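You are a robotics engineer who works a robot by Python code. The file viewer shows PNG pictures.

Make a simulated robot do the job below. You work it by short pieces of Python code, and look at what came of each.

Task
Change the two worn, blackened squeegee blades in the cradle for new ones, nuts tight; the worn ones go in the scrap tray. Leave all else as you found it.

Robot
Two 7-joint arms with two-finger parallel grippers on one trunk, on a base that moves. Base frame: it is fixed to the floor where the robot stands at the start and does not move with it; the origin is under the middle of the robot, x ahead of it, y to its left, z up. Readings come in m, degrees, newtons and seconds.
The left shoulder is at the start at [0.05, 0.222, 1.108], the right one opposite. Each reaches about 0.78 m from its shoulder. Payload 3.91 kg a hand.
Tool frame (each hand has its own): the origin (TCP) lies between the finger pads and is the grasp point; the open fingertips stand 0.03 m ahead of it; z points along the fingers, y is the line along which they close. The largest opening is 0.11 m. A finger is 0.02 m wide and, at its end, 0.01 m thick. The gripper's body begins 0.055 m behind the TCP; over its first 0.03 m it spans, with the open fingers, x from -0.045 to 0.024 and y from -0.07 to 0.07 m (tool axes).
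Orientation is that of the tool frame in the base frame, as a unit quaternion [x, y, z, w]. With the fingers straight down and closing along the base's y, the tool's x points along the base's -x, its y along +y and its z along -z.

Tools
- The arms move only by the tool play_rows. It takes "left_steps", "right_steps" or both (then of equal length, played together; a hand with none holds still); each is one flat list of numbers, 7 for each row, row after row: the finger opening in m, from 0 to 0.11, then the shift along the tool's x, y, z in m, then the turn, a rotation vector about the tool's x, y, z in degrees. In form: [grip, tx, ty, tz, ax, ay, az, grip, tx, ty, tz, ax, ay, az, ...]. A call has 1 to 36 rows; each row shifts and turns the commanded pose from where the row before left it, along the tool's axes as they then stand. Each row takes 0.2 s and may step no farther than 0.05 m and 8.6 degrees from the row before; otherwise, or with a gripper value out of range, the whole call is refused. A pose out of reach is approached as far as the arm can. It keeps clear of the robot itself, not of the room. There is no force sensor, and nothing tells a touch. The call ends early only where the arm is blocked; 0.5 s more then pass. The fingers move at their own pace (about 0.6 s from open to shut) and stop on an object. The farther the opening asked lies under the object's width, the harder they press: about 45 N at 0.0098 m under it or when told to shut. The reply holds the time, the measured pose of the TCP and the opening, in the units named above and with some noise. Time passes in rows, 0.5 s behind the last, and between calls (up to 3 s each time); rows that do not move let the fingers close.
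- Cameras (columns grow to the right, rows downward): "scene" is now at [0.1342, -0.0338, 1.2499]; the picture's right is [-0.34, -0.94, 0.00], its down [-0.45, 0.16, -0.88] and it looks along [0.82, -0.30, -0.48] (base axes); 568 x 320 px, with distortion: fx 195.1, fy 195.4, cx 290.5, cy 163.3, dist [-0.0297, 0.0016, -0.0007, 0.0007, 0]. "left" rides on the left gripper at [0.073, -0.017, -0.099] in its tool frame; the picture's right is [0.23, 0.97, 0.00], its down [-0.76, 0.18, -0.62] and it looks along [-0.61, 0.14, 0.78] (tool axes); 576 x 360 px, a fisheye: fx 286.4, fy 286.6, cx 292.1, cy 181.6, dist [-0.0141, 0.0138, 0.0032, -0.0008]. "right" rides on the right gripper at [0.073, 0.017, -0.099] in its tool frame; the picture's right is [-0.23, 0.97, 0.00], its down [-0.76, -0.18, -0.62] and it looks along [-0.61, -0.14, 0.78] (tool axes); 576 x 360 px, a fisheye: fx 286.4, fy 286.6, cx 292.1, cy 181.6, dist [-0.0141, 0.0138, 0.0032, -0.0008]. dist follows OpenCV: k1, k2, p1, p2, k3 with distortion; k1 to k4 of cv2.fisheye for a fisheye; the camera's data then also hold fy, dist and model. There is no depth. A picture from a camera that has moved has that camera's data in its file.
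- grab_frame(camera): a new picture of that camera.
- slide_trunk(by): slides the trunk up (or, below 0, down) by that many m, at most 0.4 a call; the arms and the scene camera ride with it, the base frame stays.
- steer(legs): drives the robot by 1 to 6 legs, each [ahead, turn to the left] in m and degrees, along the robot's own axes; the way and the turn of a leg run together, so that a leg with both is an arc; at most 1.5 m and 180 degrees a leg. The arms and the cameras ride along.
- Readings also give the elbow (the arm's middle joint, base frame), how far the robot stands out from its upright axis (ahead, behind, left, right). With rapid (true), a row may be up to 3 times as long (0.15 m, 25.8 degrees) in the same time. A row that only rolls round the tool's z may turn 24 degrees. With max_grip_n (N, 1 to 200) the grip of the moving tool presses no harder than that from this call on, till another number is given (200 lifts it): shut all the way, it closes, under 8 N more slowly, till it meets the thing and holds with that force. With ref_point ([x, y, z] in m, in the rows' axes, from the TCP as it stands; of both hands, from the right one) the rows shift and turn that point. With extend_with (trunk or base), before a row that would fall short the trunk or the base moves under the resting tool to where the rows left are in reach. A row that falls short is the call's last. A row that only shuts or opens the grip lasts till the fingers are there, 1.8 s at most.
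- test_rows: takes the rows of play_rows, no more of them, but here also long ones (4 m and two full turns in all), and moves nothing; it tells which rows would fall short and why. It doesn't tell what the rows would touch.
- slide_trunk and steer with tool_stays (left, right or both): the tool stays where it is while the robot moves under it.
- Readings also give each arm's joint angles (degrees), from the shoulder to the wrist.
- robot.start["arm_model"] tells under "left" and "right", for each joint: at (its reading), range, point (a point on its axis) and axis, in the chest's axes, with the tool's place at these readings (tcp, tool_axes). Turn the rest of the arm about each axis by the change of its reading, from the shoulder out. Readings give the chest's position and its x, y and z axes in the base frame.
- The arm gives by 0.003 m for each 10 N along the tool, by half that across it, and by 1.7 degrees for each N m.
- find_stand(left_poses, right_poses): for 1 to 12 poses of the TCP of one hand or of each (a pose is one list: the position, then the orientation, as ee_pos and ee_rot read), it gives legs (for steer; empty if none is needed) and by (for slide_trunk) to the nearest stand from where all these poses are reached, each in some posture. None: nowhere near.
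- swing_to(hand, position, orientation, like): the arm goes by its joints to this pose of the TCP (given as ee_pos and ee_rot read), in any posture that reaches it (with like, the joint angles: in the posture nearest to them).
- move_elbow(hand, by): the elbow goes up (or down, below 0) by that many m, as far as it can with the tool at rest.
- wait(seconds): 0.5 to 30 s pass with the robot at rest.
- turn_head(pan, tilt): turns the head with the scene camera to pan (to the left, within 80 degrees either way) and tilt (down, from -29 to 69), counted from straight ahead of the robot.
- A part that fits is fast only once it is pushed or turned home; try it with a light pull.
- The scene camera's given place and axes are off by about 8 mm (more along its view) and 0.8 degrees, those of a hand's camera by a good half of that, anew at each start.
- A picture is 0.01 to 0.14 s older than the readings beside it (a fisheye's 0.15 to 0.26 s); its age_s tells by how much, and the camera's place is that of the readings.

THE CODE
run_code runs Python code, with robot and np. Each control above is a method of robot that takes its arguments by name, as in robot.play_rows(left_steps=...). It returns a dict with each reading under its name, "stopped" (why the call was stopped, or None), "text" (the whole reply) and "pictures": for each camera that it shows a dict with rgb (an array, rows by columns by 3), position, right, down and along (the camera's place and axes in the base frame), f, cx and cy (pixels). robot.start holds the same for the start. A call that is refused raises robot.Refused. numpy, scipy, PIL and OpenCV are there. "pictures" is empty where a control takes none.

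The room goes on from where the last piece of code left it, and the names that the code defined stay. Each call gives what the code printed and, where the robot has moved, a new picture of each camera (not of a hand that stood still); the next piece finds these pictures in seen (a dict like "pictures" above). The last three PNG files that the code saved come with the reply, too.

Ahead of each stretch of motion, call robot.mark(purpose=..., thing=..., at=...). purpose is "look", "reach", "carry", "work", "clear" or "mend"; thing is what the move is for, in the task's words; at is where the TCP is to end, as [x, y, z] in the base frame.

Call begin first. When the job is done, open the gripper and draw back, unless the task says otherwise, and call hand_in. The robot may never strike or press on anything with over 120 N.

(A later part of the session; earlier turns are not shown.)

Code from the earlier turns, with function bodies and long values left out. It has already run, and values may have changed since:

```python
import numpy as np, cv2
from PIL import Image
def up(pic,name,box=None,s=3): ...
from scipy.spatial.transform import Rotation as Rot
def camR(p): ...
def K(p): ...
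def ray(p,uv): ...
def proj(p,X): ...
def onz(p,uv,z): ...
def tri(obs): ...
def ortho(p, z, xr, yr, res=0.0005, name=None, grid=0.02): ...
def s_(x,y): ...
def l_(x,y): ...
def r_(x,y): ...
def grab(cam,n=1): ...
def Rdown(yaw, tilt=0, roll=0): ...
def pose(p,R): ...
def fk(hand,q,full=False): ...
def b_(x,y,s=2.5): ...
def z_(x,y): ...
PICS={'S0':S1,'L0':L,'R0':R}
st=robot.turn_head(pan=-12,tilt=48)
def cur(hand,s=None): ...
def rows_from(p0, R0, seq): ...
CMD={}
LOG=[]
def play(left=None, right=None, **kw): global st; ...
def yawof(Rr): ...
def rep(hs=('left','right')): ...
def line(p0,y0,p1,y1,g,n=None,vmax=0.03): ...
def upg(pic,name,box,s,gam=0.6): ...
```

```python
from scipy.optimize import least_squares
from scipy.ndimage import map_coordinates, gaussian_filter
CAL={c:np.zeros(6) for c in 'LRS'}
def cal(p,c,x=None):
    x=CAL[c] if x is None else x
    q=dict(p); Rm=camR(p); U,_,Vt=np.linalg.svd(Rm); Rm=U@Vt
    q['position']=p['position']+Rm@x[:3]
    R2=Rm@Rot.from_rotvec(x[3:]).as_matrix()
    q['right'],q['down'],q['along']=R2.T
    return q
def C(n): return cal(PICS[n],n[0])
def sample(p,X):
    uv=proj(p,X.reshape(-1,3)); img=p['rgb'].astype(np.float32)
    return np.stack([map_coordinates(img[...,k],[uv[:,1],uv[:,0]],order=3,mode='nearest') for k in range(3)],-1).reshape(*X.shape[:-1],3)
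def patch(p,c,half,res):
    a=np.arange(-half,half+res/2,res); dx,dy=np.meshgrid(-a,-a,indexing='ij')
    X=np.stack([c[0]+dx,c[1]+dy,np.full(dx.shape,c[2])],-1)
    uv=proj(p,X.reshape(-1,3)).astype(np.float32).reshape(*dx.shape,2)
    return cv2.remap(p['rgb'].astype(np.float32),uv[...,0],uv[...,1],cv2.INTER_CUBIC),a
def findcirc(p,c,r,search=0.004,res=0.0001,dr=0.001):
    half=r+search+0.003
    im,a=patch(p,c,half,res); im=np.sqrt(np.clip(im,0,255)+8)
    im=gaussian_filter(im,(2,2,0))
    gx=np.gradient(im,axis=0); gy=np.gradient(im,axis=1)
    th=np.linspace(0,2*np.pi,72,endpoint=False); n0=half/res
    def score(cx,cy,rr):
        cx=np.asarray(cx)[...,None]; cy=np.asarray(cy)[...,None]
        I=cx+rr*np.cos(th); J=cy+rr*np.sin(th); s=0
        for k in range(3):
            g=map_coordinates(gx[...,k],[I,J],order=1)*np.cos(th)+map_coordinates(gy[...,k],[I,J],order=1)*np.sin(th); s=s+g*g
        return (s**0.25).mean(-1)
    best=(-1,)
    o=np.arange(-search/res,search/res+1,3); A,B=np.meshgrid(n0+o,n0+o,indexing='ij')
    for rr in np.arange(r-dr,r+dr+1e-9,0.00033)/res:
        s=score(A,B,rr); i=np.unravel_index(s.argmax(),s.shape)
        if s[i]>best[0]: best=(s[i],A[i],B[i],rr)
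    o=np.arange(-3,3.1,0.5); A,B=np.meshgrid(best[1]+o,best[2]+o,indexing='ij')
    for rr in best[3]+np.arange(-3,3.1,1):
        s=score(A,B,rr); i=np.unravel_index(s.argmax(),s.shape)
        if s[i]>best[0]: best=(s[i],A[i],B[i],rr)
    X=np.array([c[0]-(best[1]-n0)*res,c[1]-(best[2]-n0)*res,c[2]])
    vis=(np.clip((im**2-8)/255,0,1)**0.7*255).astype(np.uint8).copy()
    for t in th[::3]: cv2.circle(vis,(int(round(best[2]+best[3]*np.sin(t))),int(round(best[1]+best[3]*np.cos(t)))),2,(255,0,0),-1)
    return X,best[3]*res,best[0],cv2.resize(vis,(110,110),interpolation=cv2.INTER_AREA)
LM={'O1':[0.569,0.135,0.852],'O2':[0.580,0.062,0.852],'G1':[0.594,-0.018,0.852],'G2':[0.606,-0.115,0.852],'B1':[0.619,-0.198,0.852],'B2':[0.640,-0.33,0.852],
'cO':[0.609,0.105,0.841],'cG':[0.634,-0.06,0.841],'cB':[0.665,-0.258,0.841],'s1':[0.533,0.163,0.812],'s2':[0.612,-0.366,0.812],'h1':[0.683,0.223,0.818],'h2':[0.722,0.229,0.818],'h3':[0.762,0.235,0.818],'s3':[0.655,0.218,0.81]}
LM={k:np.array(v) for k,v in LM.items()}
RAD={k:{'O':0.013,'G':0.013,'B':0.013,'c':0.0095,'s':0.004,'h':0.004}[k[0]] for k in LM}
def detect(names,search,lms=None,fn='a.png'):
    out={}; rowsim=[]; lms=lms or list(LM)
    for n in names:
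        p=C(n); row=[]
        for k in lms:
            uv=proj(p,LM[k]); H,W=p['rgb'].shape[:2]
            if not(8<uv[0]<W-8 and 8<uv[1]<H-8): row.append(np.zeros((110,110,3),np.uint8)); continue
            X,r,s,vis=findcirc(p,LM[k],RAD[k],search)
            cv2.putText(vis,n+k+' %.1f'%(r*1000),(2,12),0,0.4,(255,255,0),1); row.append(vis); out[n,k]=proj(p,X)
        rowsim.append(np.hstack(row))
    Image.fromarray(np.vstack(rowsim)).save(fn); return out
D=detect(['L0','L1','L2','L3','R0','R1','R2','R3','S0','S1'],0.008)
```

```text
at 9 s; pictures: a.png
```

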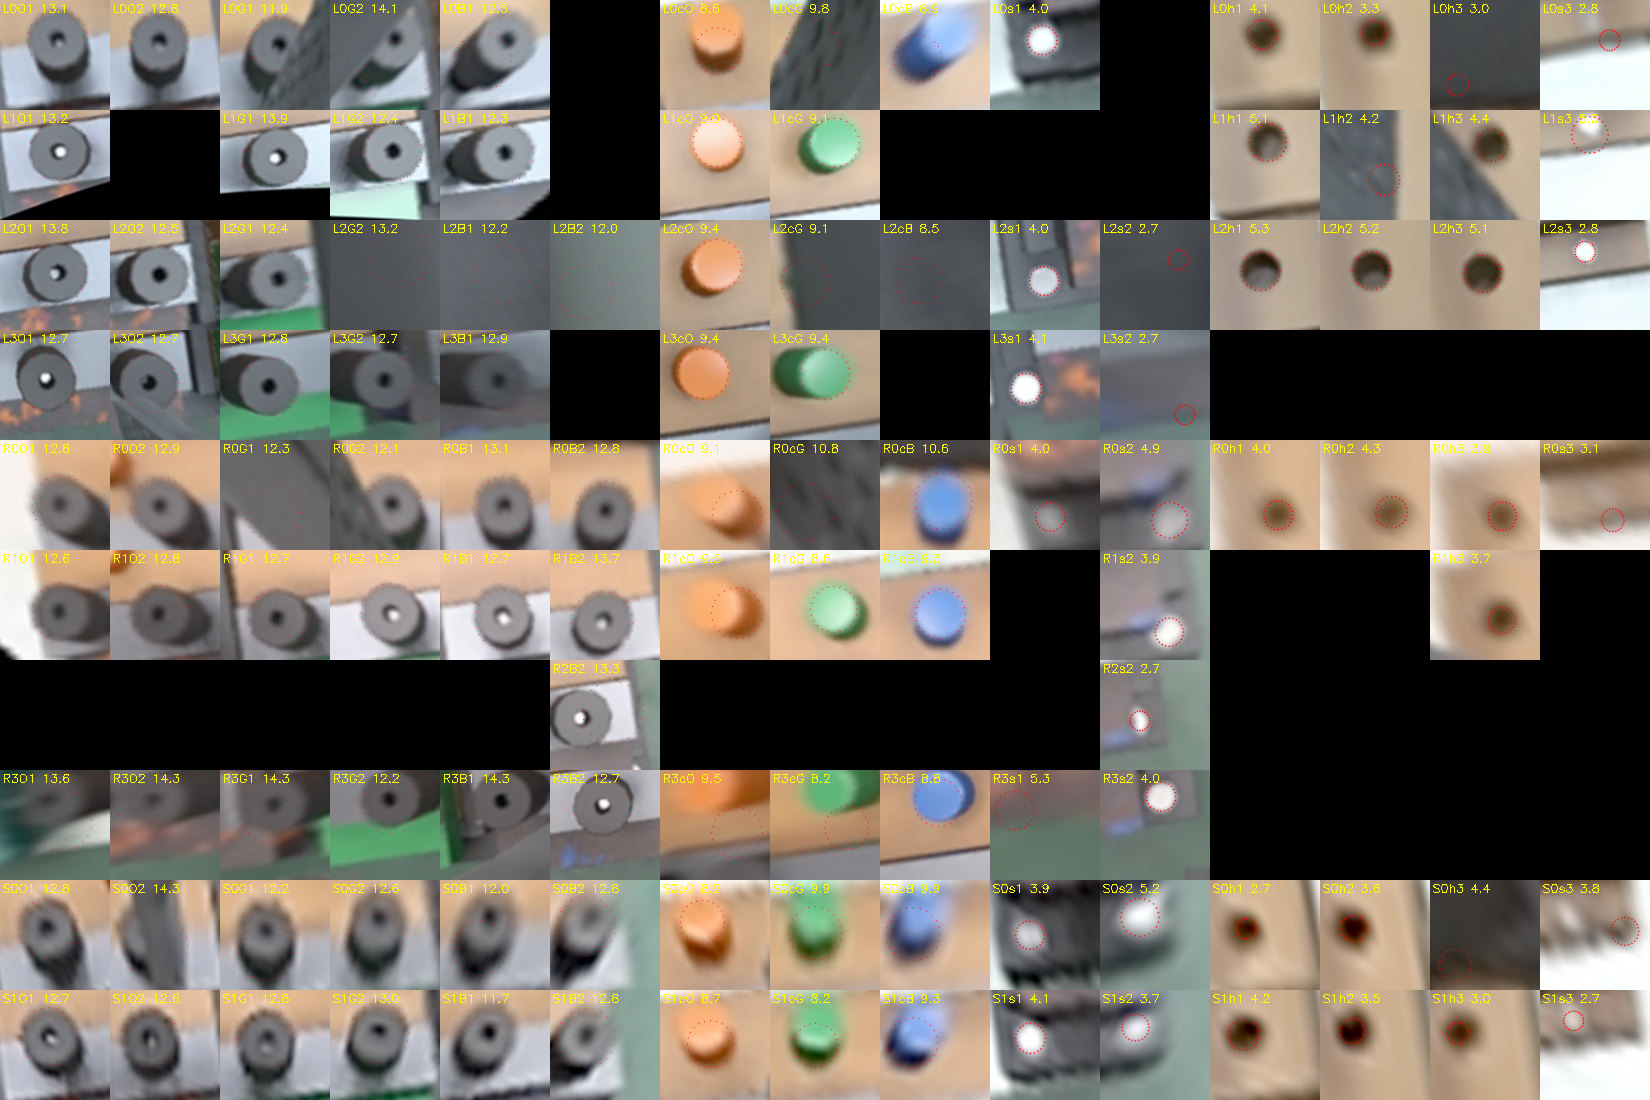

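```python
good={'L0':'O1 O2 s1 h1 h2','L1':'O1 G2 B1 cO cG h1 h3','L2':'O1 O2 G1 cO s1 h1 h2 h3 s3','L3':'O1 O2 G1 G2 cO cG s1',
'R0':'O1 O2 B1 B2 s1 h1 h2 h3','R1':'G1 G2 B1 B2 cG cB s2 h3','R3':'G2 B2 s2','S0':'O1 s1 h1 h2','S1':'O1 O2 G1 s1 s2 h1 h2 h3 s3'}
OBS={(n,k):D[n,k] for n,ks in good.items() for k in ks.split()}
SAME=[['O1','O2','G1','G2','B1','B2'],['cO','cG','cB'],['s1','s2'],['h1','h2','h3']]
def BA(obs,verbose=True):
    ks=sorted({k for n,k in obs}); x0=np.r_[np.concatenate([CAL[c] for c in 'LRS']),np.concatenate([LM[k] for k in ks])]
    names=sorted({n for n,k in obs})
    def f(x,det=False):
        cl={c:x[6*i:6*i+6] for i,c in enumerate('LRS')}; lm={k:x[18+3*i:21+3*i] for i,k in enumerate(ks)}
        r=[];d={}
        for n in names:
            p=cal(PICS[n],n[0],cl[n[0]]); kk=[k for (m,k) in obs if m==n]
            e=proj(p,np.array([lm[k] for k in kk]))-np.array([obs[n,k] for k in kk]); r.append(e.ravel()/0.3)
            for k,ee in zip(kk,e): d[n,k]=ee
        for c in 'LRS':
            s=0.005 if c!='S' else 0.009; a=np.radians(0.5 if c!='S' else 0.8); r.append(cl[c]/np.r_[[s]*3,[a]*3])
        for g in SAME:
            z=np.array([lm[k][2] for k in g if k in lm])
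            if len(z)>1: r.append((z-z.mean())/0.0002)
        r.append(np.concatenate([(lm[k]-LM[k])/0.1 for k in ks]))
        return d if det else np.concatenate(r)
    s=least_squares(f,x0,loss='soft_l1',f_scale=1.5,x_scale=0.001)
    for i,c in enumerate('LRS'): CAL[c]=s.x[6*i:6*i+6]
    for i,k in enumerate(ks): LM[k]=s.x[18+3*i:21+3*i]
    sd=np.sqrt(np.diag(np.linalg.inv(s.jac.T@s.jac)))
    d=f(s.x,True)
    if verbose:
        for i,c in enumerate('LRS'): print(c,(CAL[c][:3]*1000).round(2),np.degrees(CAL[c][3:]).round(2),'sd',(sd[6*i:6*i+3]*1000).round(2),np.degrees(sd[6*i+3:6*i+6]).round(2))
        for i,k in enumerate(ks): print(k,LM[k],(sd[18+3*i:21+3*i]*1000).round(2))
        for n in names: print(n,' '.join('%s(%.1f,%.1f)'%(k,*e) for (m,k),e in d.items() if m==n))
BA(OBS)
D=detect(['L0','L1','L2','L3','R0','R1','R2','R3','S0','S1'],0.0015)
```

```text
L [ 4.2 -0.7  1.1] [ 0.29 -0.29  0.17] sd [0.31 1.51 1.85] [0.07 0.07 0.05]
R [2.63 5.54 3.92] [0.15 0.02 0.05] sd [0.66 1.71 2.09] [0.16 0.11 0.05]
S [-3.33 -2.29 -2.85] [-0.48  0.86  0.37] sd [1.41 1.7  1.8 ] [0.24 0.13 0.08]
B1 [ 0.6204 -0.2004  0.8507] [0.42 0.37 2.37]
B2 [ 0.6402 -0.3285  0.8506] [0.49 0.41 2.37]
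G1 [ 0.5948 -0.0167  0.8507] [0.3  0.42 2.37]
G2 [ 0.6089 -0.1157  0.8508] [0.32 0.43 2.37]
O1 [0.5728 0.136  0.8507] [0.18 0.14 2.36]
O2 [0.5827 0.0667 0.8507] [0.21 0.23 2.37]
cB [ 0.6685 -0.2587  0.8402] [0.55 0.45 2.42]
cG [ 0.6393 -0.0608  0.8402] [0.28 0.45 2.41]
cO [0.6154 0.1068 0.8402] [0.17 0.21 2.42]
h1 [0.6888 0.2259 0.8139] [0.4  0.3  2.43]
h2 [0.7284 0.2314 0.8139] [0.58 0.37 2.44]
h3 [0.7676 0.2369 0.8139] [0.57 0.4  2.44]
s1 [0.5346 0.1657 0.8104] [0.22 0.17 2.35]
s2 [ 0.612  -0.368   0.8103] [0.39 0.48 2.36]
s3 [0.6669 0.2227 0.8037] [1.05 0.39 2.92]
L0 O1(0.1,-0.3) O2(-0.2,-0.4) s1(-0.1,-0.4) h1(-0.1,0.1) h2(0.1,0.2)
L1 O1(0.1,-0.9) G2(0.1,0.1) B1(-0.1,-0.2) cO(-0.4,-0.1) cG(-0.3,-0.2) h1(0.1,-0.0) h3(0.4,0.3)
L2 O1(0.1,1.6) O2(0.6,0.3) G1(1.2,0.4) cO(0.3,0.0) s1(0.5,-0.1) h1(-0.1,-0.0) h2(-0.0,0.1) h3(-0.1,-0.0) s3(-0.0,-0.1)
L3 O1(-0.2,-0.3) O2(-0.3,0.1) G1(-0.4,0.0) G2(-0.2,0.6) cO(-0.3,0.1) cG(0.1,-0.3) s1(0.1,0.1)
R0 O1(0.1,0.1) O2(0.0,-0.0) B1(-0.1,-0.3) B2(0.4,-0.1) s1(0.2,-0.1) h1(-0.2,0.2) h2(0.0,-0.1) h3(-0.0,-0.1)
R1 G1(-0.2,-0.4) G2(-0.2,-0.6) B1(0.2,0.7) B2(-0.5,1.0) cG(0.3,-0.1) cB(-0.0,-0.0) s2(0.8,0.2) h3(-0.3,0.0)
R3 G2(-1.3,-1.2) B2(-0.0,0.2) s2(0.3,0.2)
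S0 O1(-0.0,-0.1) s1(-0.0,-0.2) h1(-0.3,0.2) h2(-0.1,0.0)
S1 O1(-0.1,0.1) O2(-0.1,-0.0) G1(-0.0,0.0) s1(-0.0,0.3) s2(0.0,-0.2) h1(0.1,-0.0) h2(0.1,0.1) h3(0.4,-0.0) s3(0.1,-0.2)
at 9 s; pictures: a.png
```

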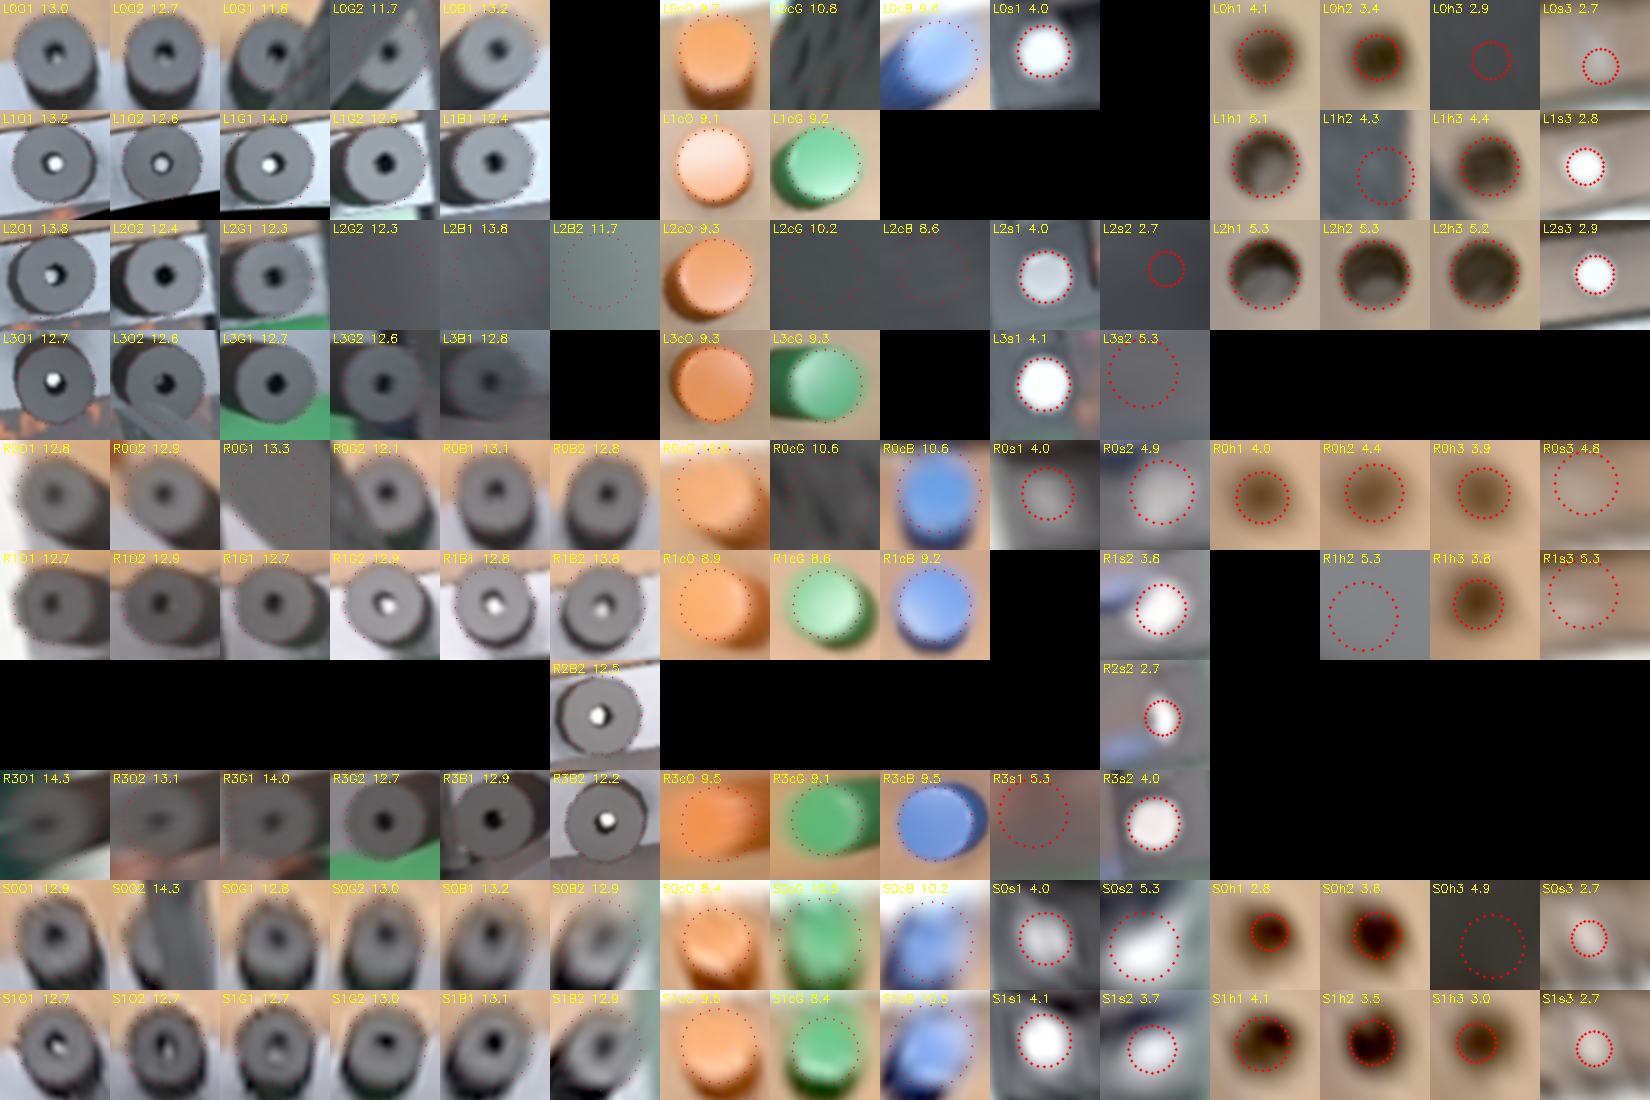

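```python
for lg in LOG:
    for h in ['left','right']:
        c=lg['cams'][h]; p,Rr=cur(h,lg); print(h,Rr.inv().apply(c['position']-p), c['position'], c['age_s'])
for n in ['L2','R2','L3','R3']: print(n,PICS[n]['position'],PICS[n]['along'])
ims=[]
for n,bs in [('L1',[(150,100,200,150),(370,145,420,195)]),('L2',[(175,105,225,155),(345,140,395,190)]),('L3',[(185,105,235,155),(335,135,385,185)])]:
    ims.append(np.vstack([upg(PICS[n],None,b,9,0.6) for b in bs]))
Image.fromarray(np.hstack(ims)).save('a.png')
ims=[]
for n,bs in [('R1',[(155,130,205,180),(385,85,435,135)]),('R2',[(180,125,230,175),(355,90,405,140)]),('R3',[(190,122,240,172),(345,90,395,140)])]:
    ims.append(np.vstack([upg(PICS[n],None,b,9,0.6) for b in bs]))
Image.fromarray(np.hstack(ims)).save('b.png')
```

```text
Traceback (most recent call last):
  File "code16", line 4, in <module>
    c=lg['cams'][h]; p,Rr=cur(h,lg); print(h,Rr.inv().apply(c['position']-p), c['position'], c['age_s'])
      ~~~~~~~~~~^^^
KeyError: 'left'
at 9 s; pictures: none, as the robot has not moved
```

```python
for lg,i in zip(LOG,'23'):
    for h,c in [('left','L'),('right','R')]:
        cc=PICS[c+i]; p,Rr=cur(h,lg); print(h,Rr.inv().apply(cc['position']-p), cc['position'], cc['age_s'])
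print(seen['left']['position'],seen['right']['position'])
ims=[]
for n,bs in [('L1',[(150,100,200,150),(370,145,420,195)]),('L2',[(175,105,225,155),(345,140,395,190)]),('L3',[(185,105,235,155),(335,135,385,185)])]:
    ims.append(np.vstack([upg(PICS[n],None,b,9,0.6) for b in bs]))
Image.fromarray(np.hstack(ims)).save('a.png')
ims=[]
for n,bs in [('R1',[(155,130,205,180),(385,85,435,135)]),('R2',[(180,125,230,175),(355,90,405,140)]),('R3',[(190,122,240,172),(345,90,395,140)])]:
    ims.append(np.vstack([upg(PICS[n],None,b,9,0.6) for b in bs]))
Image.fromarray(np.hstack(ims)).save('b.png')
```

```text
left [ 0.0718 -0.0174 -0.0974] [0.5471 0.2029 1.0281] 0.184
right [ 0.0725  0.0157 -0.0988] [ 0.642  -0.2466  1.0675] 0.25
left [ 0.0735 -0.0164 -0.099 ] [0.638  0.1682 1.0109] 0.175
right [ 0.0731  0.017  -0.0974] [ 0.6998 -0.3614  1.0221] 0.241
[0.638  0.1682 1.0109] [ 0.6998 -0.3614  1.0221]
at 9 s; pictures: a.png, b.png
```

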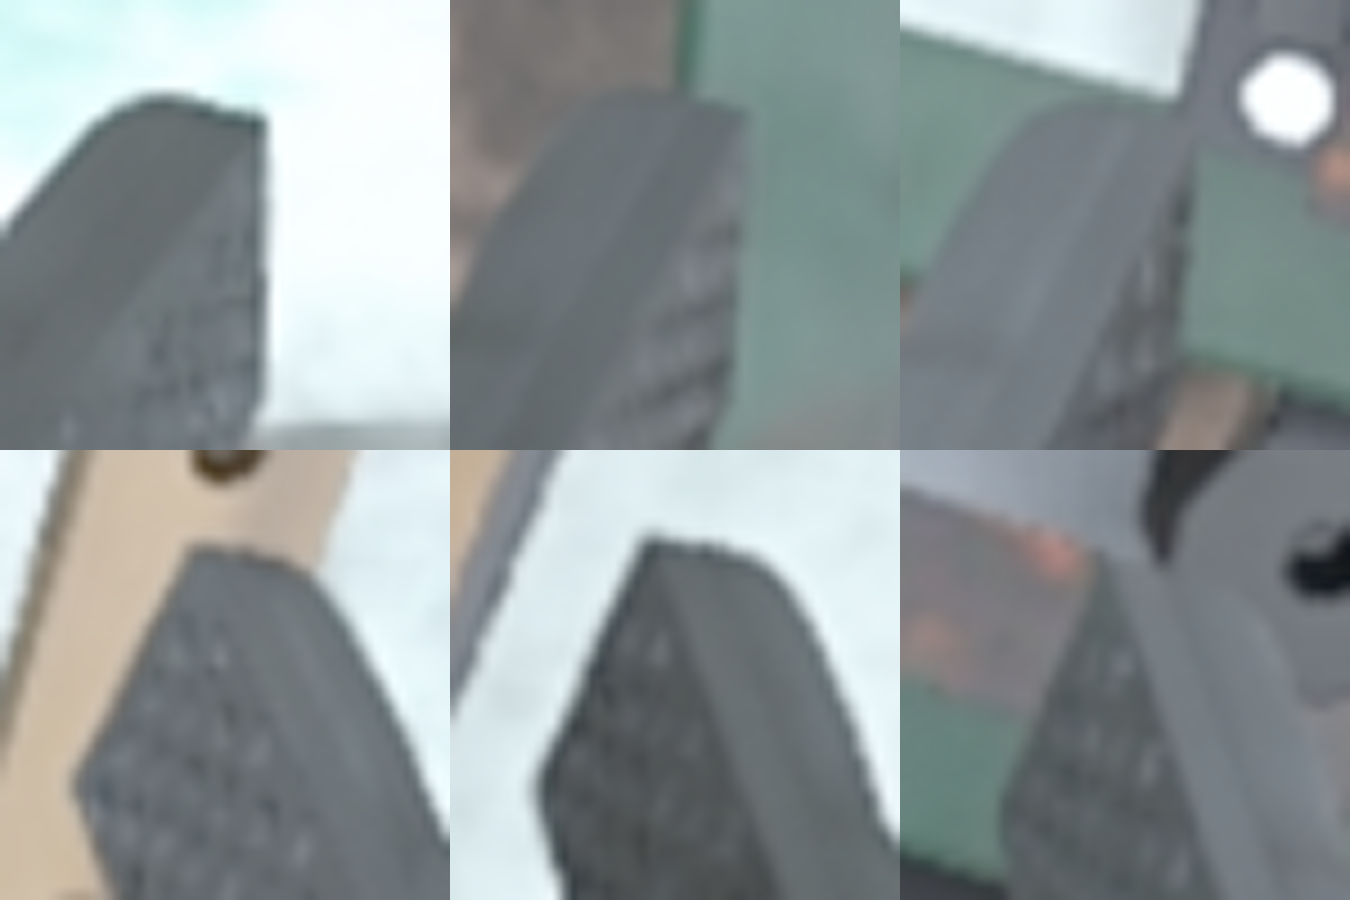

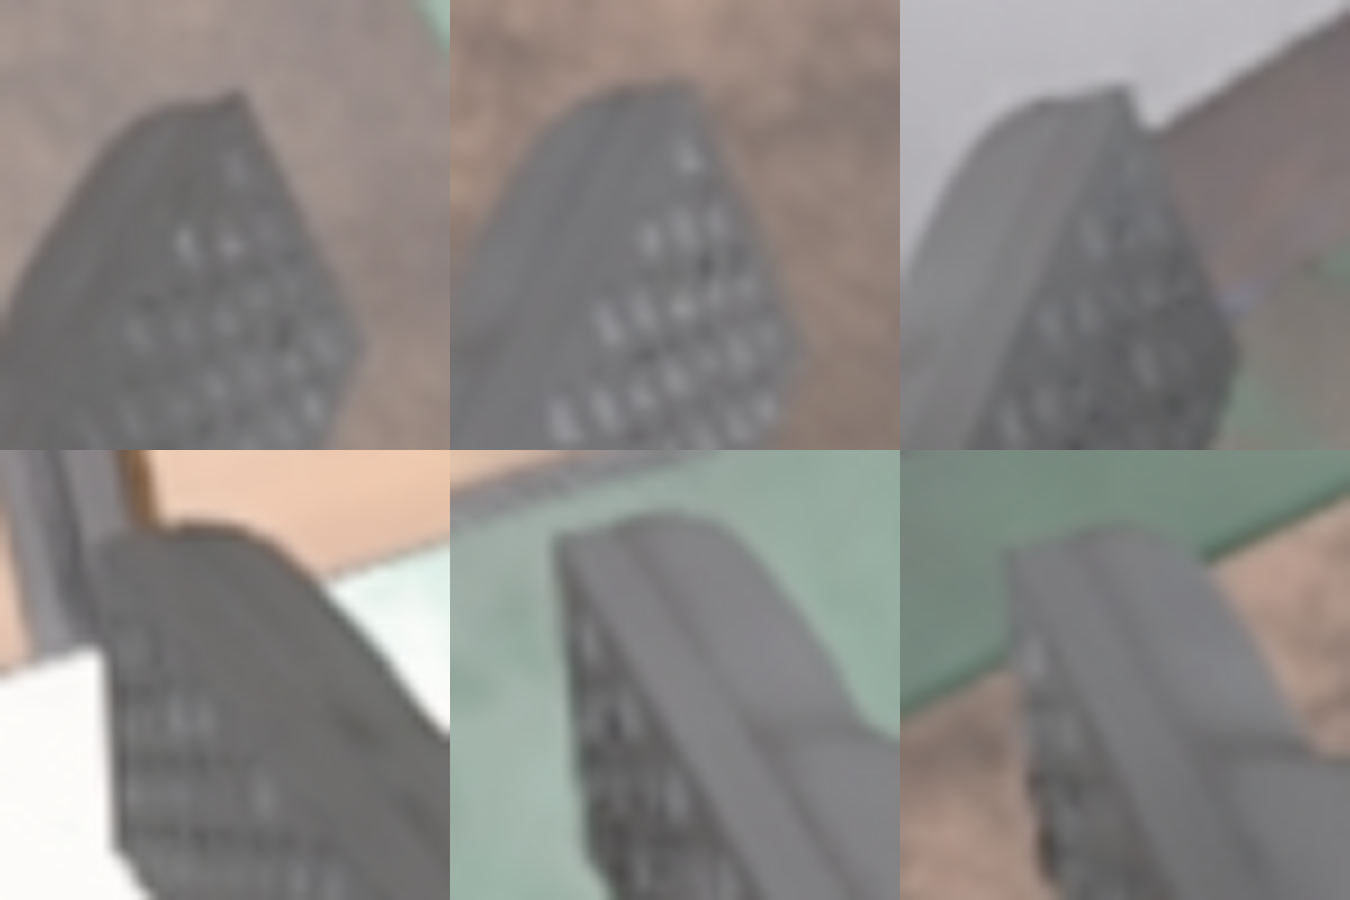

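```python
def mkcam(sg):
    al=np.array([-0.6066,0.1412*sg,0.7825]); ri=np.array([0.2265*sg,0.974,0.0]); al/=np.linalg.norm(al); ri-=al*(ri@al); ri/=np.linalg.norm(ri)
    q={k:v for k,v in PICS['L0'].items() if k!='rgb'}; q.update(position=np.array([0.0731,-0.0169*sg,-0.0987]),right=ri,along=al,down=np.cross(al,ri)); return q
TC={'L':mkcam(1),'R':mkcam(-1)}
def zz(x,y,o,s=9): return np.array([o[0]+(x+.5)/s-.5,o[1]+(y+.5)/s-.5])
FT=[('L',-.055,1,zz(266,117,(150,100))),('L',-.055,-1,zz(265,402,(150,100))),('L',.055,1,zz(190,95,(370,145))),('L',.055,-1,zz(73,333,(370,145))),
('L',-.04,1,zz(300,112,(175,105))),('L',-.04,-1,zz(283,392,(175,105))),('L',.04,1,zz(198,84,(345,140))),('L',.04,-1,zz(84,338,(345,140))),
('L',-.035,-1,zz(278,385,(185,105))),('L',.035,1,zz(200,103,(335,135))),('L',.035,-1,zz(97,355,(335,135))),
('R',-.055,1,zz(243,90,(155,130))),('R',-.055,-1,zz(365,345,(155,130))),('R',.055,1,zz(97,90,(385,85))),('R',.055,-1,zz(115,400,(385,85))),
('R',-.04,1,zz(242,80,(180,125))),('R',-.04,-1,zz(358,345,(180,125))),('R',.04,1,zz(101,85,(355,90))),('R',.04,-1,zz(135,400,(355,90))),
('R',-.035,1,zz(230,84,(190,122))),('R',-.035,-1,zz(342,355,(190,122))),('R',.035,1,zz(103,98,(345,90))),('R',.035,-1,zz(140,412,(345,90)))]
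for c,y,sx,uv in FT:
    p=cal(TC[c],c); d=ray(p,uv); t=(0.03-p['position'][2])/d[2]; print(c,y,sx,((p['position']+t*d)*1000).round(1))
```

```text
L -0.055 1 [  6.7 -56.7  30. ]
L -0.055 -1 [-12.5 -56.5  30. ]
L 0.055 1 [ 6.2 57.9 30. ]
L 0.055 -1 [-12.8  57.9  30. ]
L -0.04 1 [  6.8 -41.1  30. ]
L -0.04 -1 [-12.  -40.9  30. ]
L 0.04 1 [ 6.5 42.9 30. ]
L 0.04 -1 [-13.   42.7  30. ]
L -0.035 -1 [-10.5 -35.8  30. ]
L 0.035 1 [ 6.8 37.1 30. ]
L 0.035 -1 [-12.1  37.1  30. ]
R -0.055 1 [  8.4 -57.1  30. ]
R -0.055 -1 [-11.1 -57.3  30. ]
R 0.055 1 [ 8.2 57.  30. ]
R 0.055 -1 [-11.8  57.1  30. ]
R -0.04 1 [  8.1 -41.7  30. ]
R -0.04 -1 [-11.4 -41.8  30. ]
R 0.04 1 [ 8.3 41.6 30. ]
R 0.04 -1 [-11.9  41.6  30. ]
R -0.035 1 [  8.3 -36.6  30. ]
R -0.035 -1 [-11.3 -36.7  30. ]
R 0.035 1 [ 8.4 36.6 30. ]
R 0.035 -1 [-11.7  36.5  30. ]
at 9 s; pictures: none, as the robot has not moved
```

```python
POFF={}
TIP=np.array([0.027,0.0093])
def C(n):
    q=cal(PICS[n],n[0]); q['position']=q['position']+POFF.get(n,np.zeros(3)); return q
def BA(obs,verbose=True):
    global TIP
    ks=sorted({k for n,k in obs}); names=sorted({n for n,k in obs}); nk=len(ks)
    x0=np.r_[np.concatenate([CAL[c] for c in 'LRS']),np.concatenate([LM[k] for k in ks]),np.concatenate([POFF.get(n,np.zeros(3)) for n in names]),TIP]
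    def f(x,det=False):
        cl={c:x[6*i:6*i+6] for i,c in enumerate('LRS')}; lm={k:x[18+3*i:21+3*i] for i,k in enumerate(ks)}
        po=x[18+3*nk:-2].reshape(-1,3); r=[po.ravel()/0.0005];d={}
        for n,o in zip(names,po):
            p=cal(PICS[n],n[0],cl[n[0]]); p['position']=p['position']+o; kk=[k for (m,k) in obs if m==n]
            e=proj(p,np.array([lm[k] for k in kk]))-np.array([obs[n,k] for k in kk]); r.append(e.ravel()/0.25)
            for k,ee in zip(kk,e): d[n,k]=ee
        for c in 'LR':
            p=cal(TC[c],c,cl[c]); ff=[a for a in FT if a[0]==c]
            e=proj(p,np.array([[a[2]*x[-1],a[1],x[-2]] for a in ff]))-np.array([a[3] for a in ff]); r.append(e.ravel()/0.7); d['tip'+c,'']=np.sqrt((e**2).mean(0))
        r.append([(x[-2]-0.029)/0.003])
        for c in 'LRS':
            s=0.004 if c!='S' else 0.007; a=np.radians(0.5 if c!='S' else 0.8); r.append(cl[c]/np.r_[[s]*3,[a]*3])
        for g in SAME:
            z=np.array([lm[k][2] for k in g if k in lm])
            if len(z)>1: r.append((z-z.mean())/0.0002)
        r.append(np.concatenate([(lm[k]-LM[k])/0.1 for k in ks]))
        return d if det else np.concatenate(r)
    s=least_squares(f,x0,loss='soft_l1',f_scale=1.5,x_scale=0.001)
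    for i,c in enumerate('LRS'): CAL[c]=s.x[6*i:6*i+6]
    for i,k in enumerate(ks): LM[k]=s.x[18+3*i:21+3*i]
    for n,o in zip(names,s.x[18+3*nk:-2].reshape(-1,3)): POFF[n]=o
    TIP=s.x[-2:]
    sd=np.sqrt(np.diag(np.linalg.inv(s.jac.T@s.jac)))
    d=f(s.x,True)
    if verbose:
        print('tip',TIP,sd[-2:],d['tipL',''],d['tipR',''])
        for i,c in enumerate('LRS'): print(c,(CAL[c][:3]*1000).round(2),np.degrees(CAL[c][3:]).round(2),'sd',(sd[6*i:6*i+3]*1000).round(2),np.degrees(sd[6*i+3:6*i+6]).round(2))
        for i,k in enumerate(ks): print(k,LM[k],(sd[18+3*i:21+3*i]*1000).round(2))
        for n in names: print(n,(POFF[n]*1000).round(1),' '.join('%s(%.1f,%.1f)'%(k,*e) for (m,k),e in d.items() if m==n))
def blob(p,c,r,sign=-1,res=0.0002):
    c=np.array(c,float)
    for it in range(4):
        im,a=patch(p,c,r*1.3,res); g=im.mean(-1); dx,dy=np.meshgrid(-a,-a,indexing='ij'); rr=np.hypot(dx,dy)
        bg=np.median(g[(rr>r)&(rr<r*1.3)]); w=sign*(g-bg)*(rr<r); w=np.clip(w-0.25*w.max(),0,None)
        c[:2]+=[(w*dx).sum()/w.sum(),(w*dy).sum()/w.sum()]
    return c
holes={'L0':'G2 B1','L1':'G2 B1','L2':'O2 G1','L3':'O2 G1 G2 B1','R0':'O1 O2 G2 B1 B2','R1':'O1 O2 G1','R3':'G1 G2 B1','S0':'G1 G2 B1','S1':'G2 B1'}
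circs={'L0':'O1 O2','L1':'O1 O2','L2':'O1','L3':'O1','R1':'G2 B1 B2','R2':'B2','R3':'B2','S1':'O1'}
for n,ks in holes.items():
    for k in ks.split(): p=C(n); OBS[n,k]=proj(p,blob(p,LM[k],0.007))
vs=[]
for n,ks in circs.items():
    for k in ks.split():
        p=C(n); X,r,s,vis=findcirc(p,LM[k],0.0127,0.002,dr=0); OBS[n,k]=proj(p,X); vs.append(cv2.resize(vis,(220,220)))
for n,k in [('L1','s3'),('R3','cB'),('R3','cG'),('L0','cO')]: OBS[n,k]=D[n,k]
Image.fromarray(np.vstack([np.hstack(vs[:6]),np.hstack(vs[6:12])])).save('a.png')
BA(OBS)
```

```text
tip [0.027  0.0094] [0.002  0.0001] [0.4588 1.1713] [0.2473 0.4289]
L [ 3.6  -2.62  2.25] [ 0.01 -0.14  0.12] sd [0.22 1.24 1.55] [0.07 0.06 0.06]
R [2.04 5.22 6.29] [0.2  0.13 0.04] sd [0.19 1.25 1.56] [0.09 0.06 0.05]
S [-3.07 -1.96 -2.06] [-0.52  0.81  0.35] sd [1.3  1.92 1.57] [0.19 0.12 0.07]
B1 [ 0.6215 -0.2001  0.8494] [0.36 0.34 1.98]
B2 [ 0.6411 -0.3285  0.8491] [0.45 0.33 2.  ]
G1 [ 0.5952 -0.0169  0.8493] [0.31 0.36 1.98]
G2 [ 0.6096 -0.1158  0.8494] [0.31 0.32 1.98]
O1 [0.5729 0.136  0.8496] [0.33 0.31 1.98]
O2 [0.5831 0.0669 0.8494] [0.31 0.29 1.98]
cB [ 0.668  -0.2584  0.8386] [0.38 0.36 2.  ]
cG [ 0.6396 -0.0612  0.8384] [0.32 0.35 1.99]
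cO [0.6156 0.1068 0.8385] [0.33 0.31 1.99]
h1 [0.6887 0.2261 0.8127] [0.54 0.45 2.06]
h2 [0.7283 0.2317 0.8127] [0.66 0.49 2.06]
h3 [0.7676 0.2373 0.8127] [0.67 0.53 2.06]
s1 [0.5347 0.1657 0.8093] [0.36 0.33 1.99]
s2 [ 0.6117 -0.3675  0.8093] [0.43 0.41 2.01]
s3 [0.6656 0.2227 0.805 ] [0.62 0.47 2.21]
L0 [-0.7 -0.4 -0.2] O1(0.1,0.1) O2(-0.1,0.2) s1(-0.1,0.0) h1(-0.2,-0.0) h2(0.0,-0.1) G2(-0.7,-0.8) B1(0.1,-0.0) cO(0.6,-0.2)
L1 [-0.6 -0.5  0.6] O1(-0.3,-0.1) G2(0.1,0.3) B1(-0.1,0.1) cO(0.0,0.4) cG(-0.2,-0.2) h1(0.2,0.0) h3(0.5,0.0) O2(0.1,-0.7) s3(-0.2,0.0)
L2 [0.4 0.3 0. ] O1(0.1,-0.3) O2(0.1,0.3) G1(0.3,0.2) cO(-0.2,-0.0) s1(0.0,-0.1) h1(-0.0,-0.0) h2(0.1,0.1) h3(-0.1,0.0) s3(-0.1,-0.1)
L3 [ 0.  -0.1 -0.1] O1(0.1,-0.1) O2(-0.2,-0.3) G1(-0.2,0.1) G2(0.1,0.1) cO(0.2,0.0) cG(0.1,-0.2) s1(-0.0,0.0) B1(-0.2,0.4)
R0 [-0.   0.5 -0.1] O1(-0.1,0.0) O2(-0.1,0.0) B1(0.0,-0.4) B2(0.1,0.1) s1(0.2,-0.1) h1(-0.2,0.2) h2(0.1,-0.0) h3(-0.0,0.0) G2(0.1,-0.1)
R1 [-0.2  0.3 -0.5] G1(-0.1,-0.2) G2(-0.0,-0.2) B1(0.6,1.4) B2(-0.3,0.4) cG(0.1,-0.0) cB(-0.0,-0.4) s2(0.5,-0.1) h3(-0.0,0.2) O1(-0.1,-0.2) O2(-0.3,-0.1)
R2 [ 1.3 -0.1  0. ] B2(0.1,-0.0)
R3 [ 0.2 -0.1  0.4] G2(-0.3,-0.1) B2(-0.0,0.5) s2(0.2,-0.0) G1(-0.1,-0.0) B1(0.2,-0.2) cB(-0.1,-0.1) cG(-0.1,0.1)
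S0 [0.  0.1 0.1] O1(0.1,-0.1) s1(0.1,-0.2) h1(-0.3,0.2) h2(-0.1,0.1) G1(-0.1,-0.1) G2(-0.0,0.1) B1(0.1,0.0)
S1 [-0.  -0.1 -0. ] O1(-0.1,0.1) O2(-0.1,-0.1) G1(0.1,-0.0) s1(0.1,0.2) s2(0.0,-0.1) h1(0.1,-0.0) h2(0.1,0.1) h3(0.4,-0.0) s3(-0.3,-0.4) G2(-0.1,0.2) B1(0.0,-0.0)
at 9 s; pictures: a.png
```

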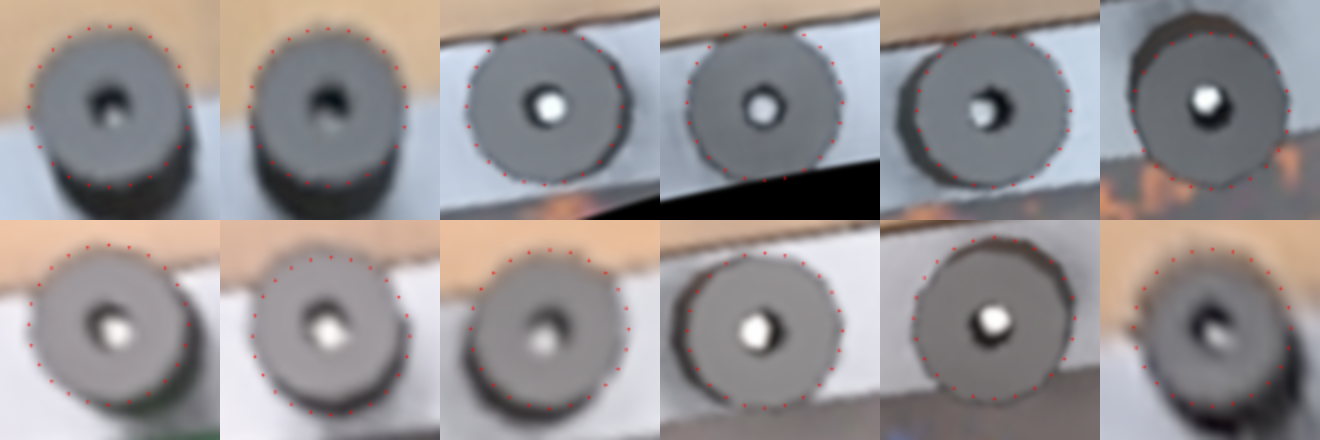

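```python
TH=8.35; A=np.array([np.cos(np.radians(TH)),np.sin(np.radians(TH)),0]); B=np.array([-A[1],A[0],0]); Z=np.array([0,0,1.])
ORG=np.array([0.5729,0.1360,0])
def W(a,b,z): return ORG+a*A+b*B+z*Z
def AB(X): d=np.array(X)-ORG; return np.array([d@A,d@B,d[2]])
for k in LM: print(k,(AB(LM[k])*1000).round(1))
def plane(p,o,eu,ev,ur,vr,res,step=0.005,gam=0.7,name=None,lab=1000):
    # picture right = eu (ur), picture up = ev (vr)
    us=np.arange(ur[0],ur[1],res); vs=np.arange(vr[1],vr[0],-res); U,V=np.meshgrid(us,vs)
    X=o+U[...,None]*eu+V[...,None]*ev
    uv=proj(p,X.reshape(-1,3)).astype(np.float32).reshape(*U.shape,2)
    im=cv2.remap(p['rgb'].astype(np.float32),uv[...,0],uv[...,1],cv2.INTER_CUBIC)
    im=np.ascontiguousarray(((im/255).clip(0,1)**gam*255).astype(np.uint8))
    if step:
        gu=np.arange(np.ceil(ur[0]/step),ur[1]/step)*step; gv=np.arange(np.ceil(vr[0]/step),vr[1]/step)*step
        for u in gu:
            c=int(round((u-ur[0])/res)); cv2.putText(im,'%d'%round(u*lab),(c-10,12),0,0.38,(255,0,0),1)
            for v in gv: cv2.drawMarker(im,(c,int(round((vr[1]-v)/res))),(255,0,255),cv2.MARKER_CROSS,4,1)
        for v in gv: cv2.putText(im,'%d'%round(v*lab),(0,int(round((vr[1]-v)/res))+4),0,0.38,(255,0,0),1)
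    if name: Image.fromarray(im).save(name)
    return im
bG=AB(LM['G1'])[1]
a=plane(C('L2'),W(0,bG+0.03,0),A,Z,(-0.06,0.08),(0.795,0.845),0.0001)
b=plane(C('L3'),W(0,bG+0.03,0),A,Z,(-0.06,0.08),(0.795,0.845),0.0001)
Image.fromarray(np.vstack([a,b])).save('a.png')
a=plane(C('L2'),W(0,bG,0),A,Z,(-0.03,0.03),(0.815,0.865),0.0001)
b=plane(C('L3'),W(0,bG,0),A,Z,(-0.03,0.03),(0.815,0.865),0.0001)
c=plane(C('L0'),W(0,0,0),-B,Z,(-0.04,0.02),(0.815,0.865),0.0001)
d=plane(C('R3'),W(0,AB(LM['B1'])[1],0),A,Z,(-0.03,0.03),(0.815,0.865),0.0001)
Image.fromarray(np.vstack([np.hstack([a,b]),np.hstack([c,d])])).save('b.png')
Image.fromarray(np.hstack([plane(C(n),W(0,0,0.830),-B,A,(-0.05,0.03),(-0.08,0.08),0.0002,0.01) for n in ['L0','L1','L2','L3']])).save('c.png')
```

```text
O1 [  0.   -0.  849.6]
O2 [  0.  -69.9 849.4]
G1 [  -0.2 -154.5  849.3]
G2 [  -0.2 -254.5  849.4]
B1 [  -0.7 -339.6  849.4]
B2 [   0.  -469.5  849.1]
cO [ 38.  -35.1 838.5]
cG [  37.3 -204.8  838.4]
cB [  36.8 -404.   838.6]
s1 [-33.5  34.9 809.3]
s2 [ -34.7 -503.8  809.3]
h1 [127.7  72.3 812.7]
h2 [167.6  72.2 812.7]
h3 [207.4  71.9 812.7]
s3 [104.3  72.3 805. ]
at 9 s; pictures: a.png, b.png, c.png
```

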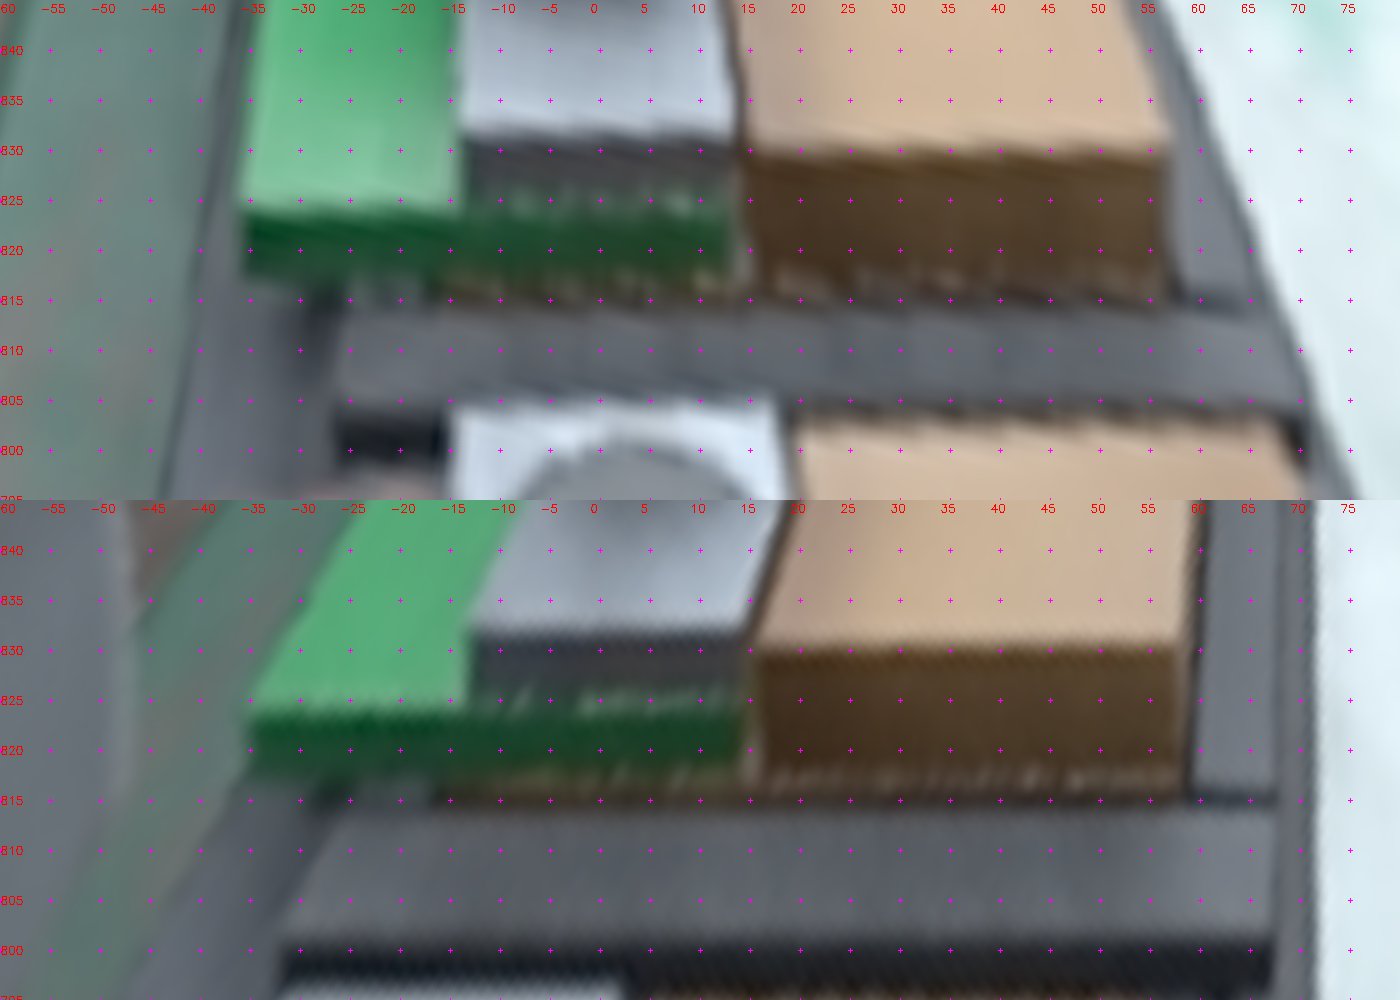

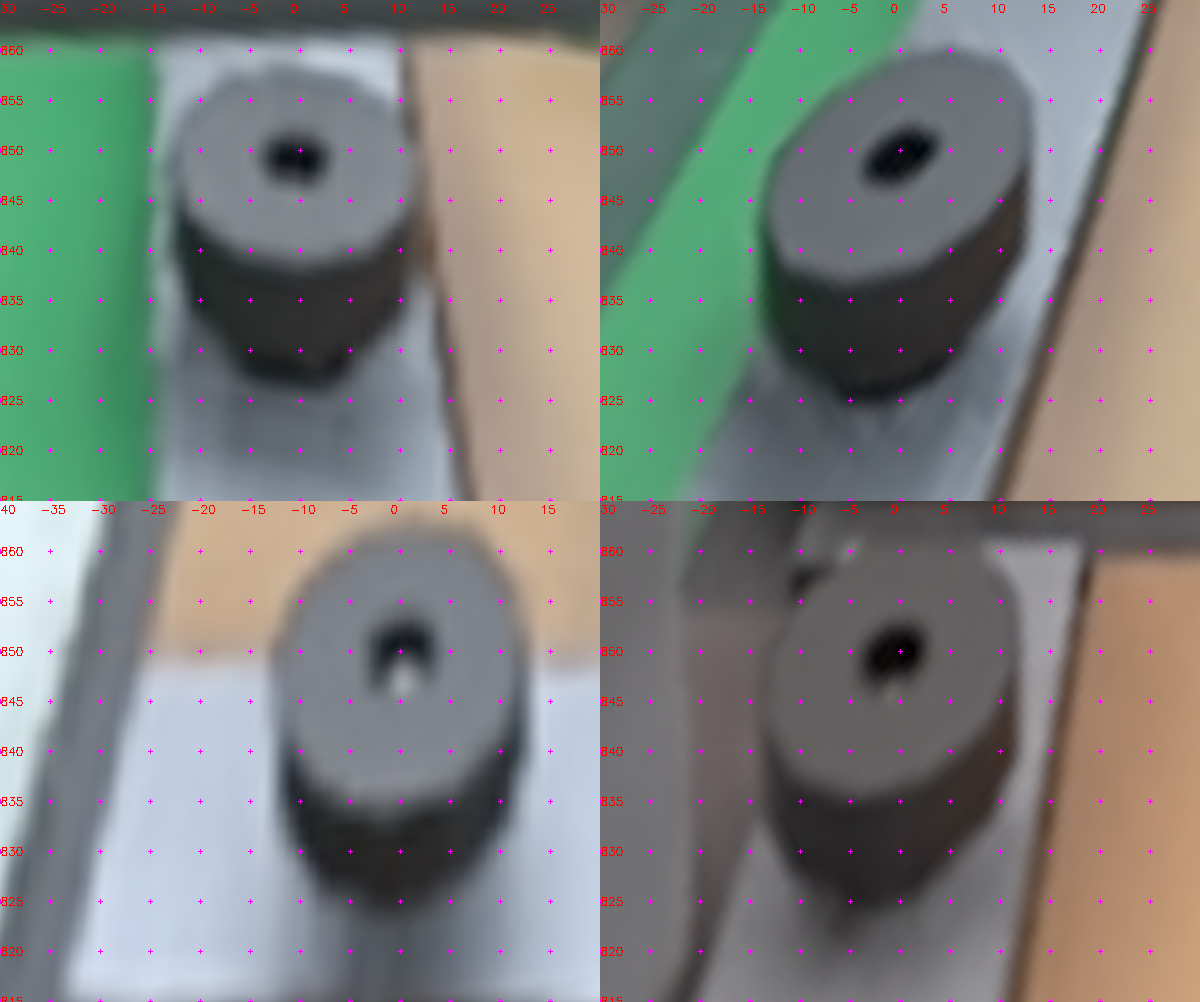

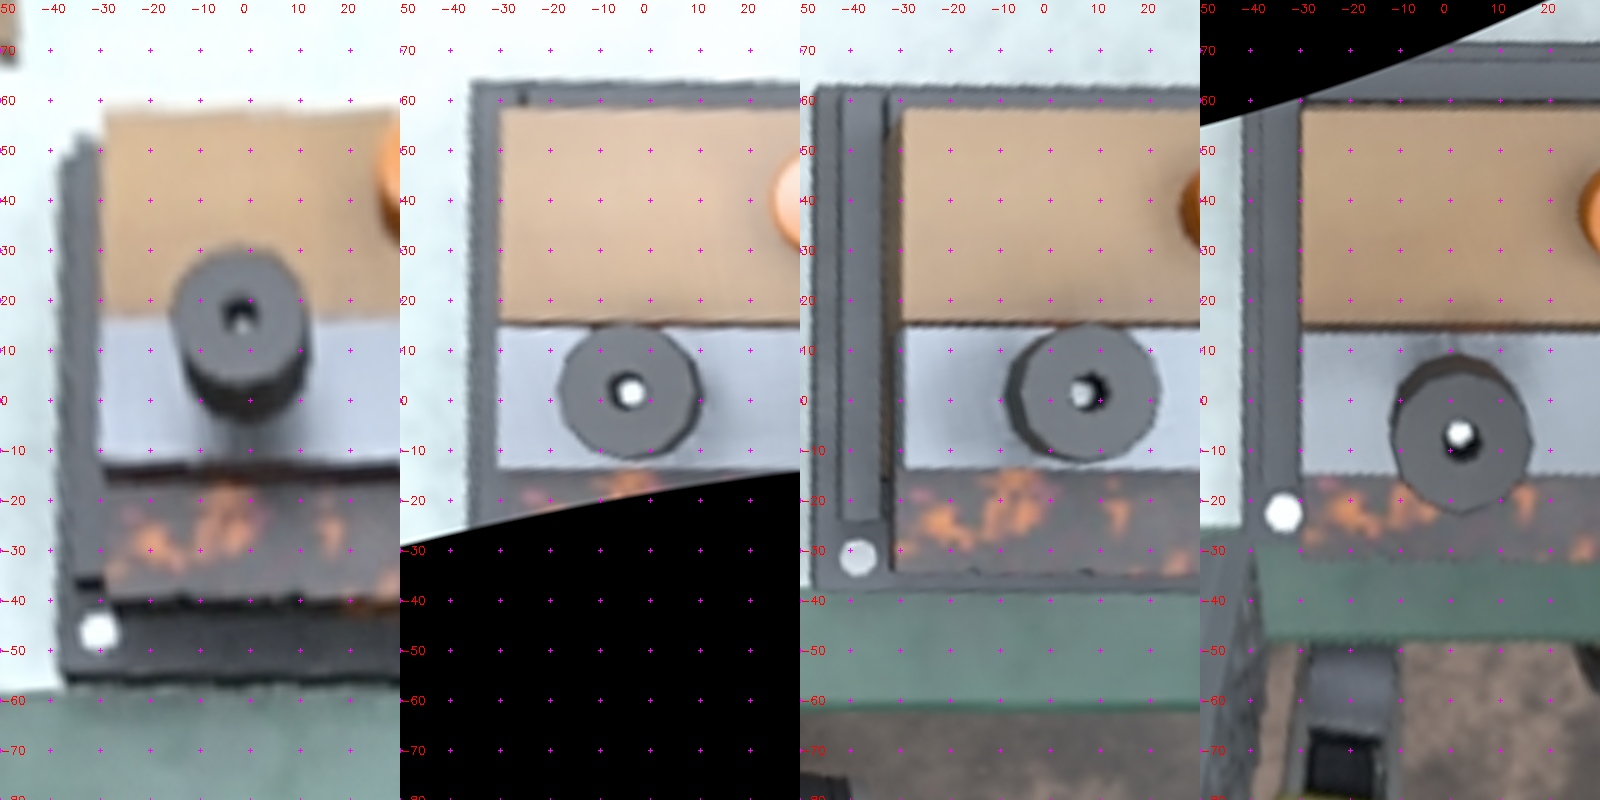

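```python
def tcp_of(p,c):
    t=cal(TC[c],c); Rt=camR(p)@camR(t).T
    return p['position']-Rt@t['position'],Rot.from_matrix(Rt)
for n,cm in [('L2',[0.575,0.135,0.93]),('L3',[0.570,0.135,0.912]),('R2',[0.625,-0.32,0.97]),('R3',[0.630,-0.33,0.925])]:
    p,Rr=tcp_of(C(n),n[0]); print(n,((p-cm)*1000).round(2),yawof(Rr),Rr.apply([0,0,1]))
# finger outline: near side face (tool x=+0.0094) rectified
ims=[]
for n,w in [('L1',0.11),('L3',0.07),('R3',0.07)]:
    t=cal(TC[n[0]],n[0]); t['rgb']=PICS[n]['rgb']
    ims.append(plane(t,np.array([0.0094,w/2,0.0]),np.array([0,1.,0]),np.array([0,0,-1.]),(-0.01,0.04),(-0.035,0.045),0.0001,0.005,0.6))
Image.fromarray(np.hstack(ims)).save('a.png')
```

```text
L2 [-0.47 -2.07 -0.37] -81.94706811031963 [ 0.0002 -0.0028 -1.    ]
L3 [ 1.69 -2.2   0.16] -164.9201143465159 [-0.0015 -0.0001 -1.    ]
R2 [ 1.25  0.15 -1.11] -90.0209711509234 [-0.0014 -0.0006 -1.    ]
R3 [ 0.52 -2.17 -0.95] 169.9803988073696 [-0.0042 -0.0002 -1.    ]
at 9 s; pictures: a.png
```

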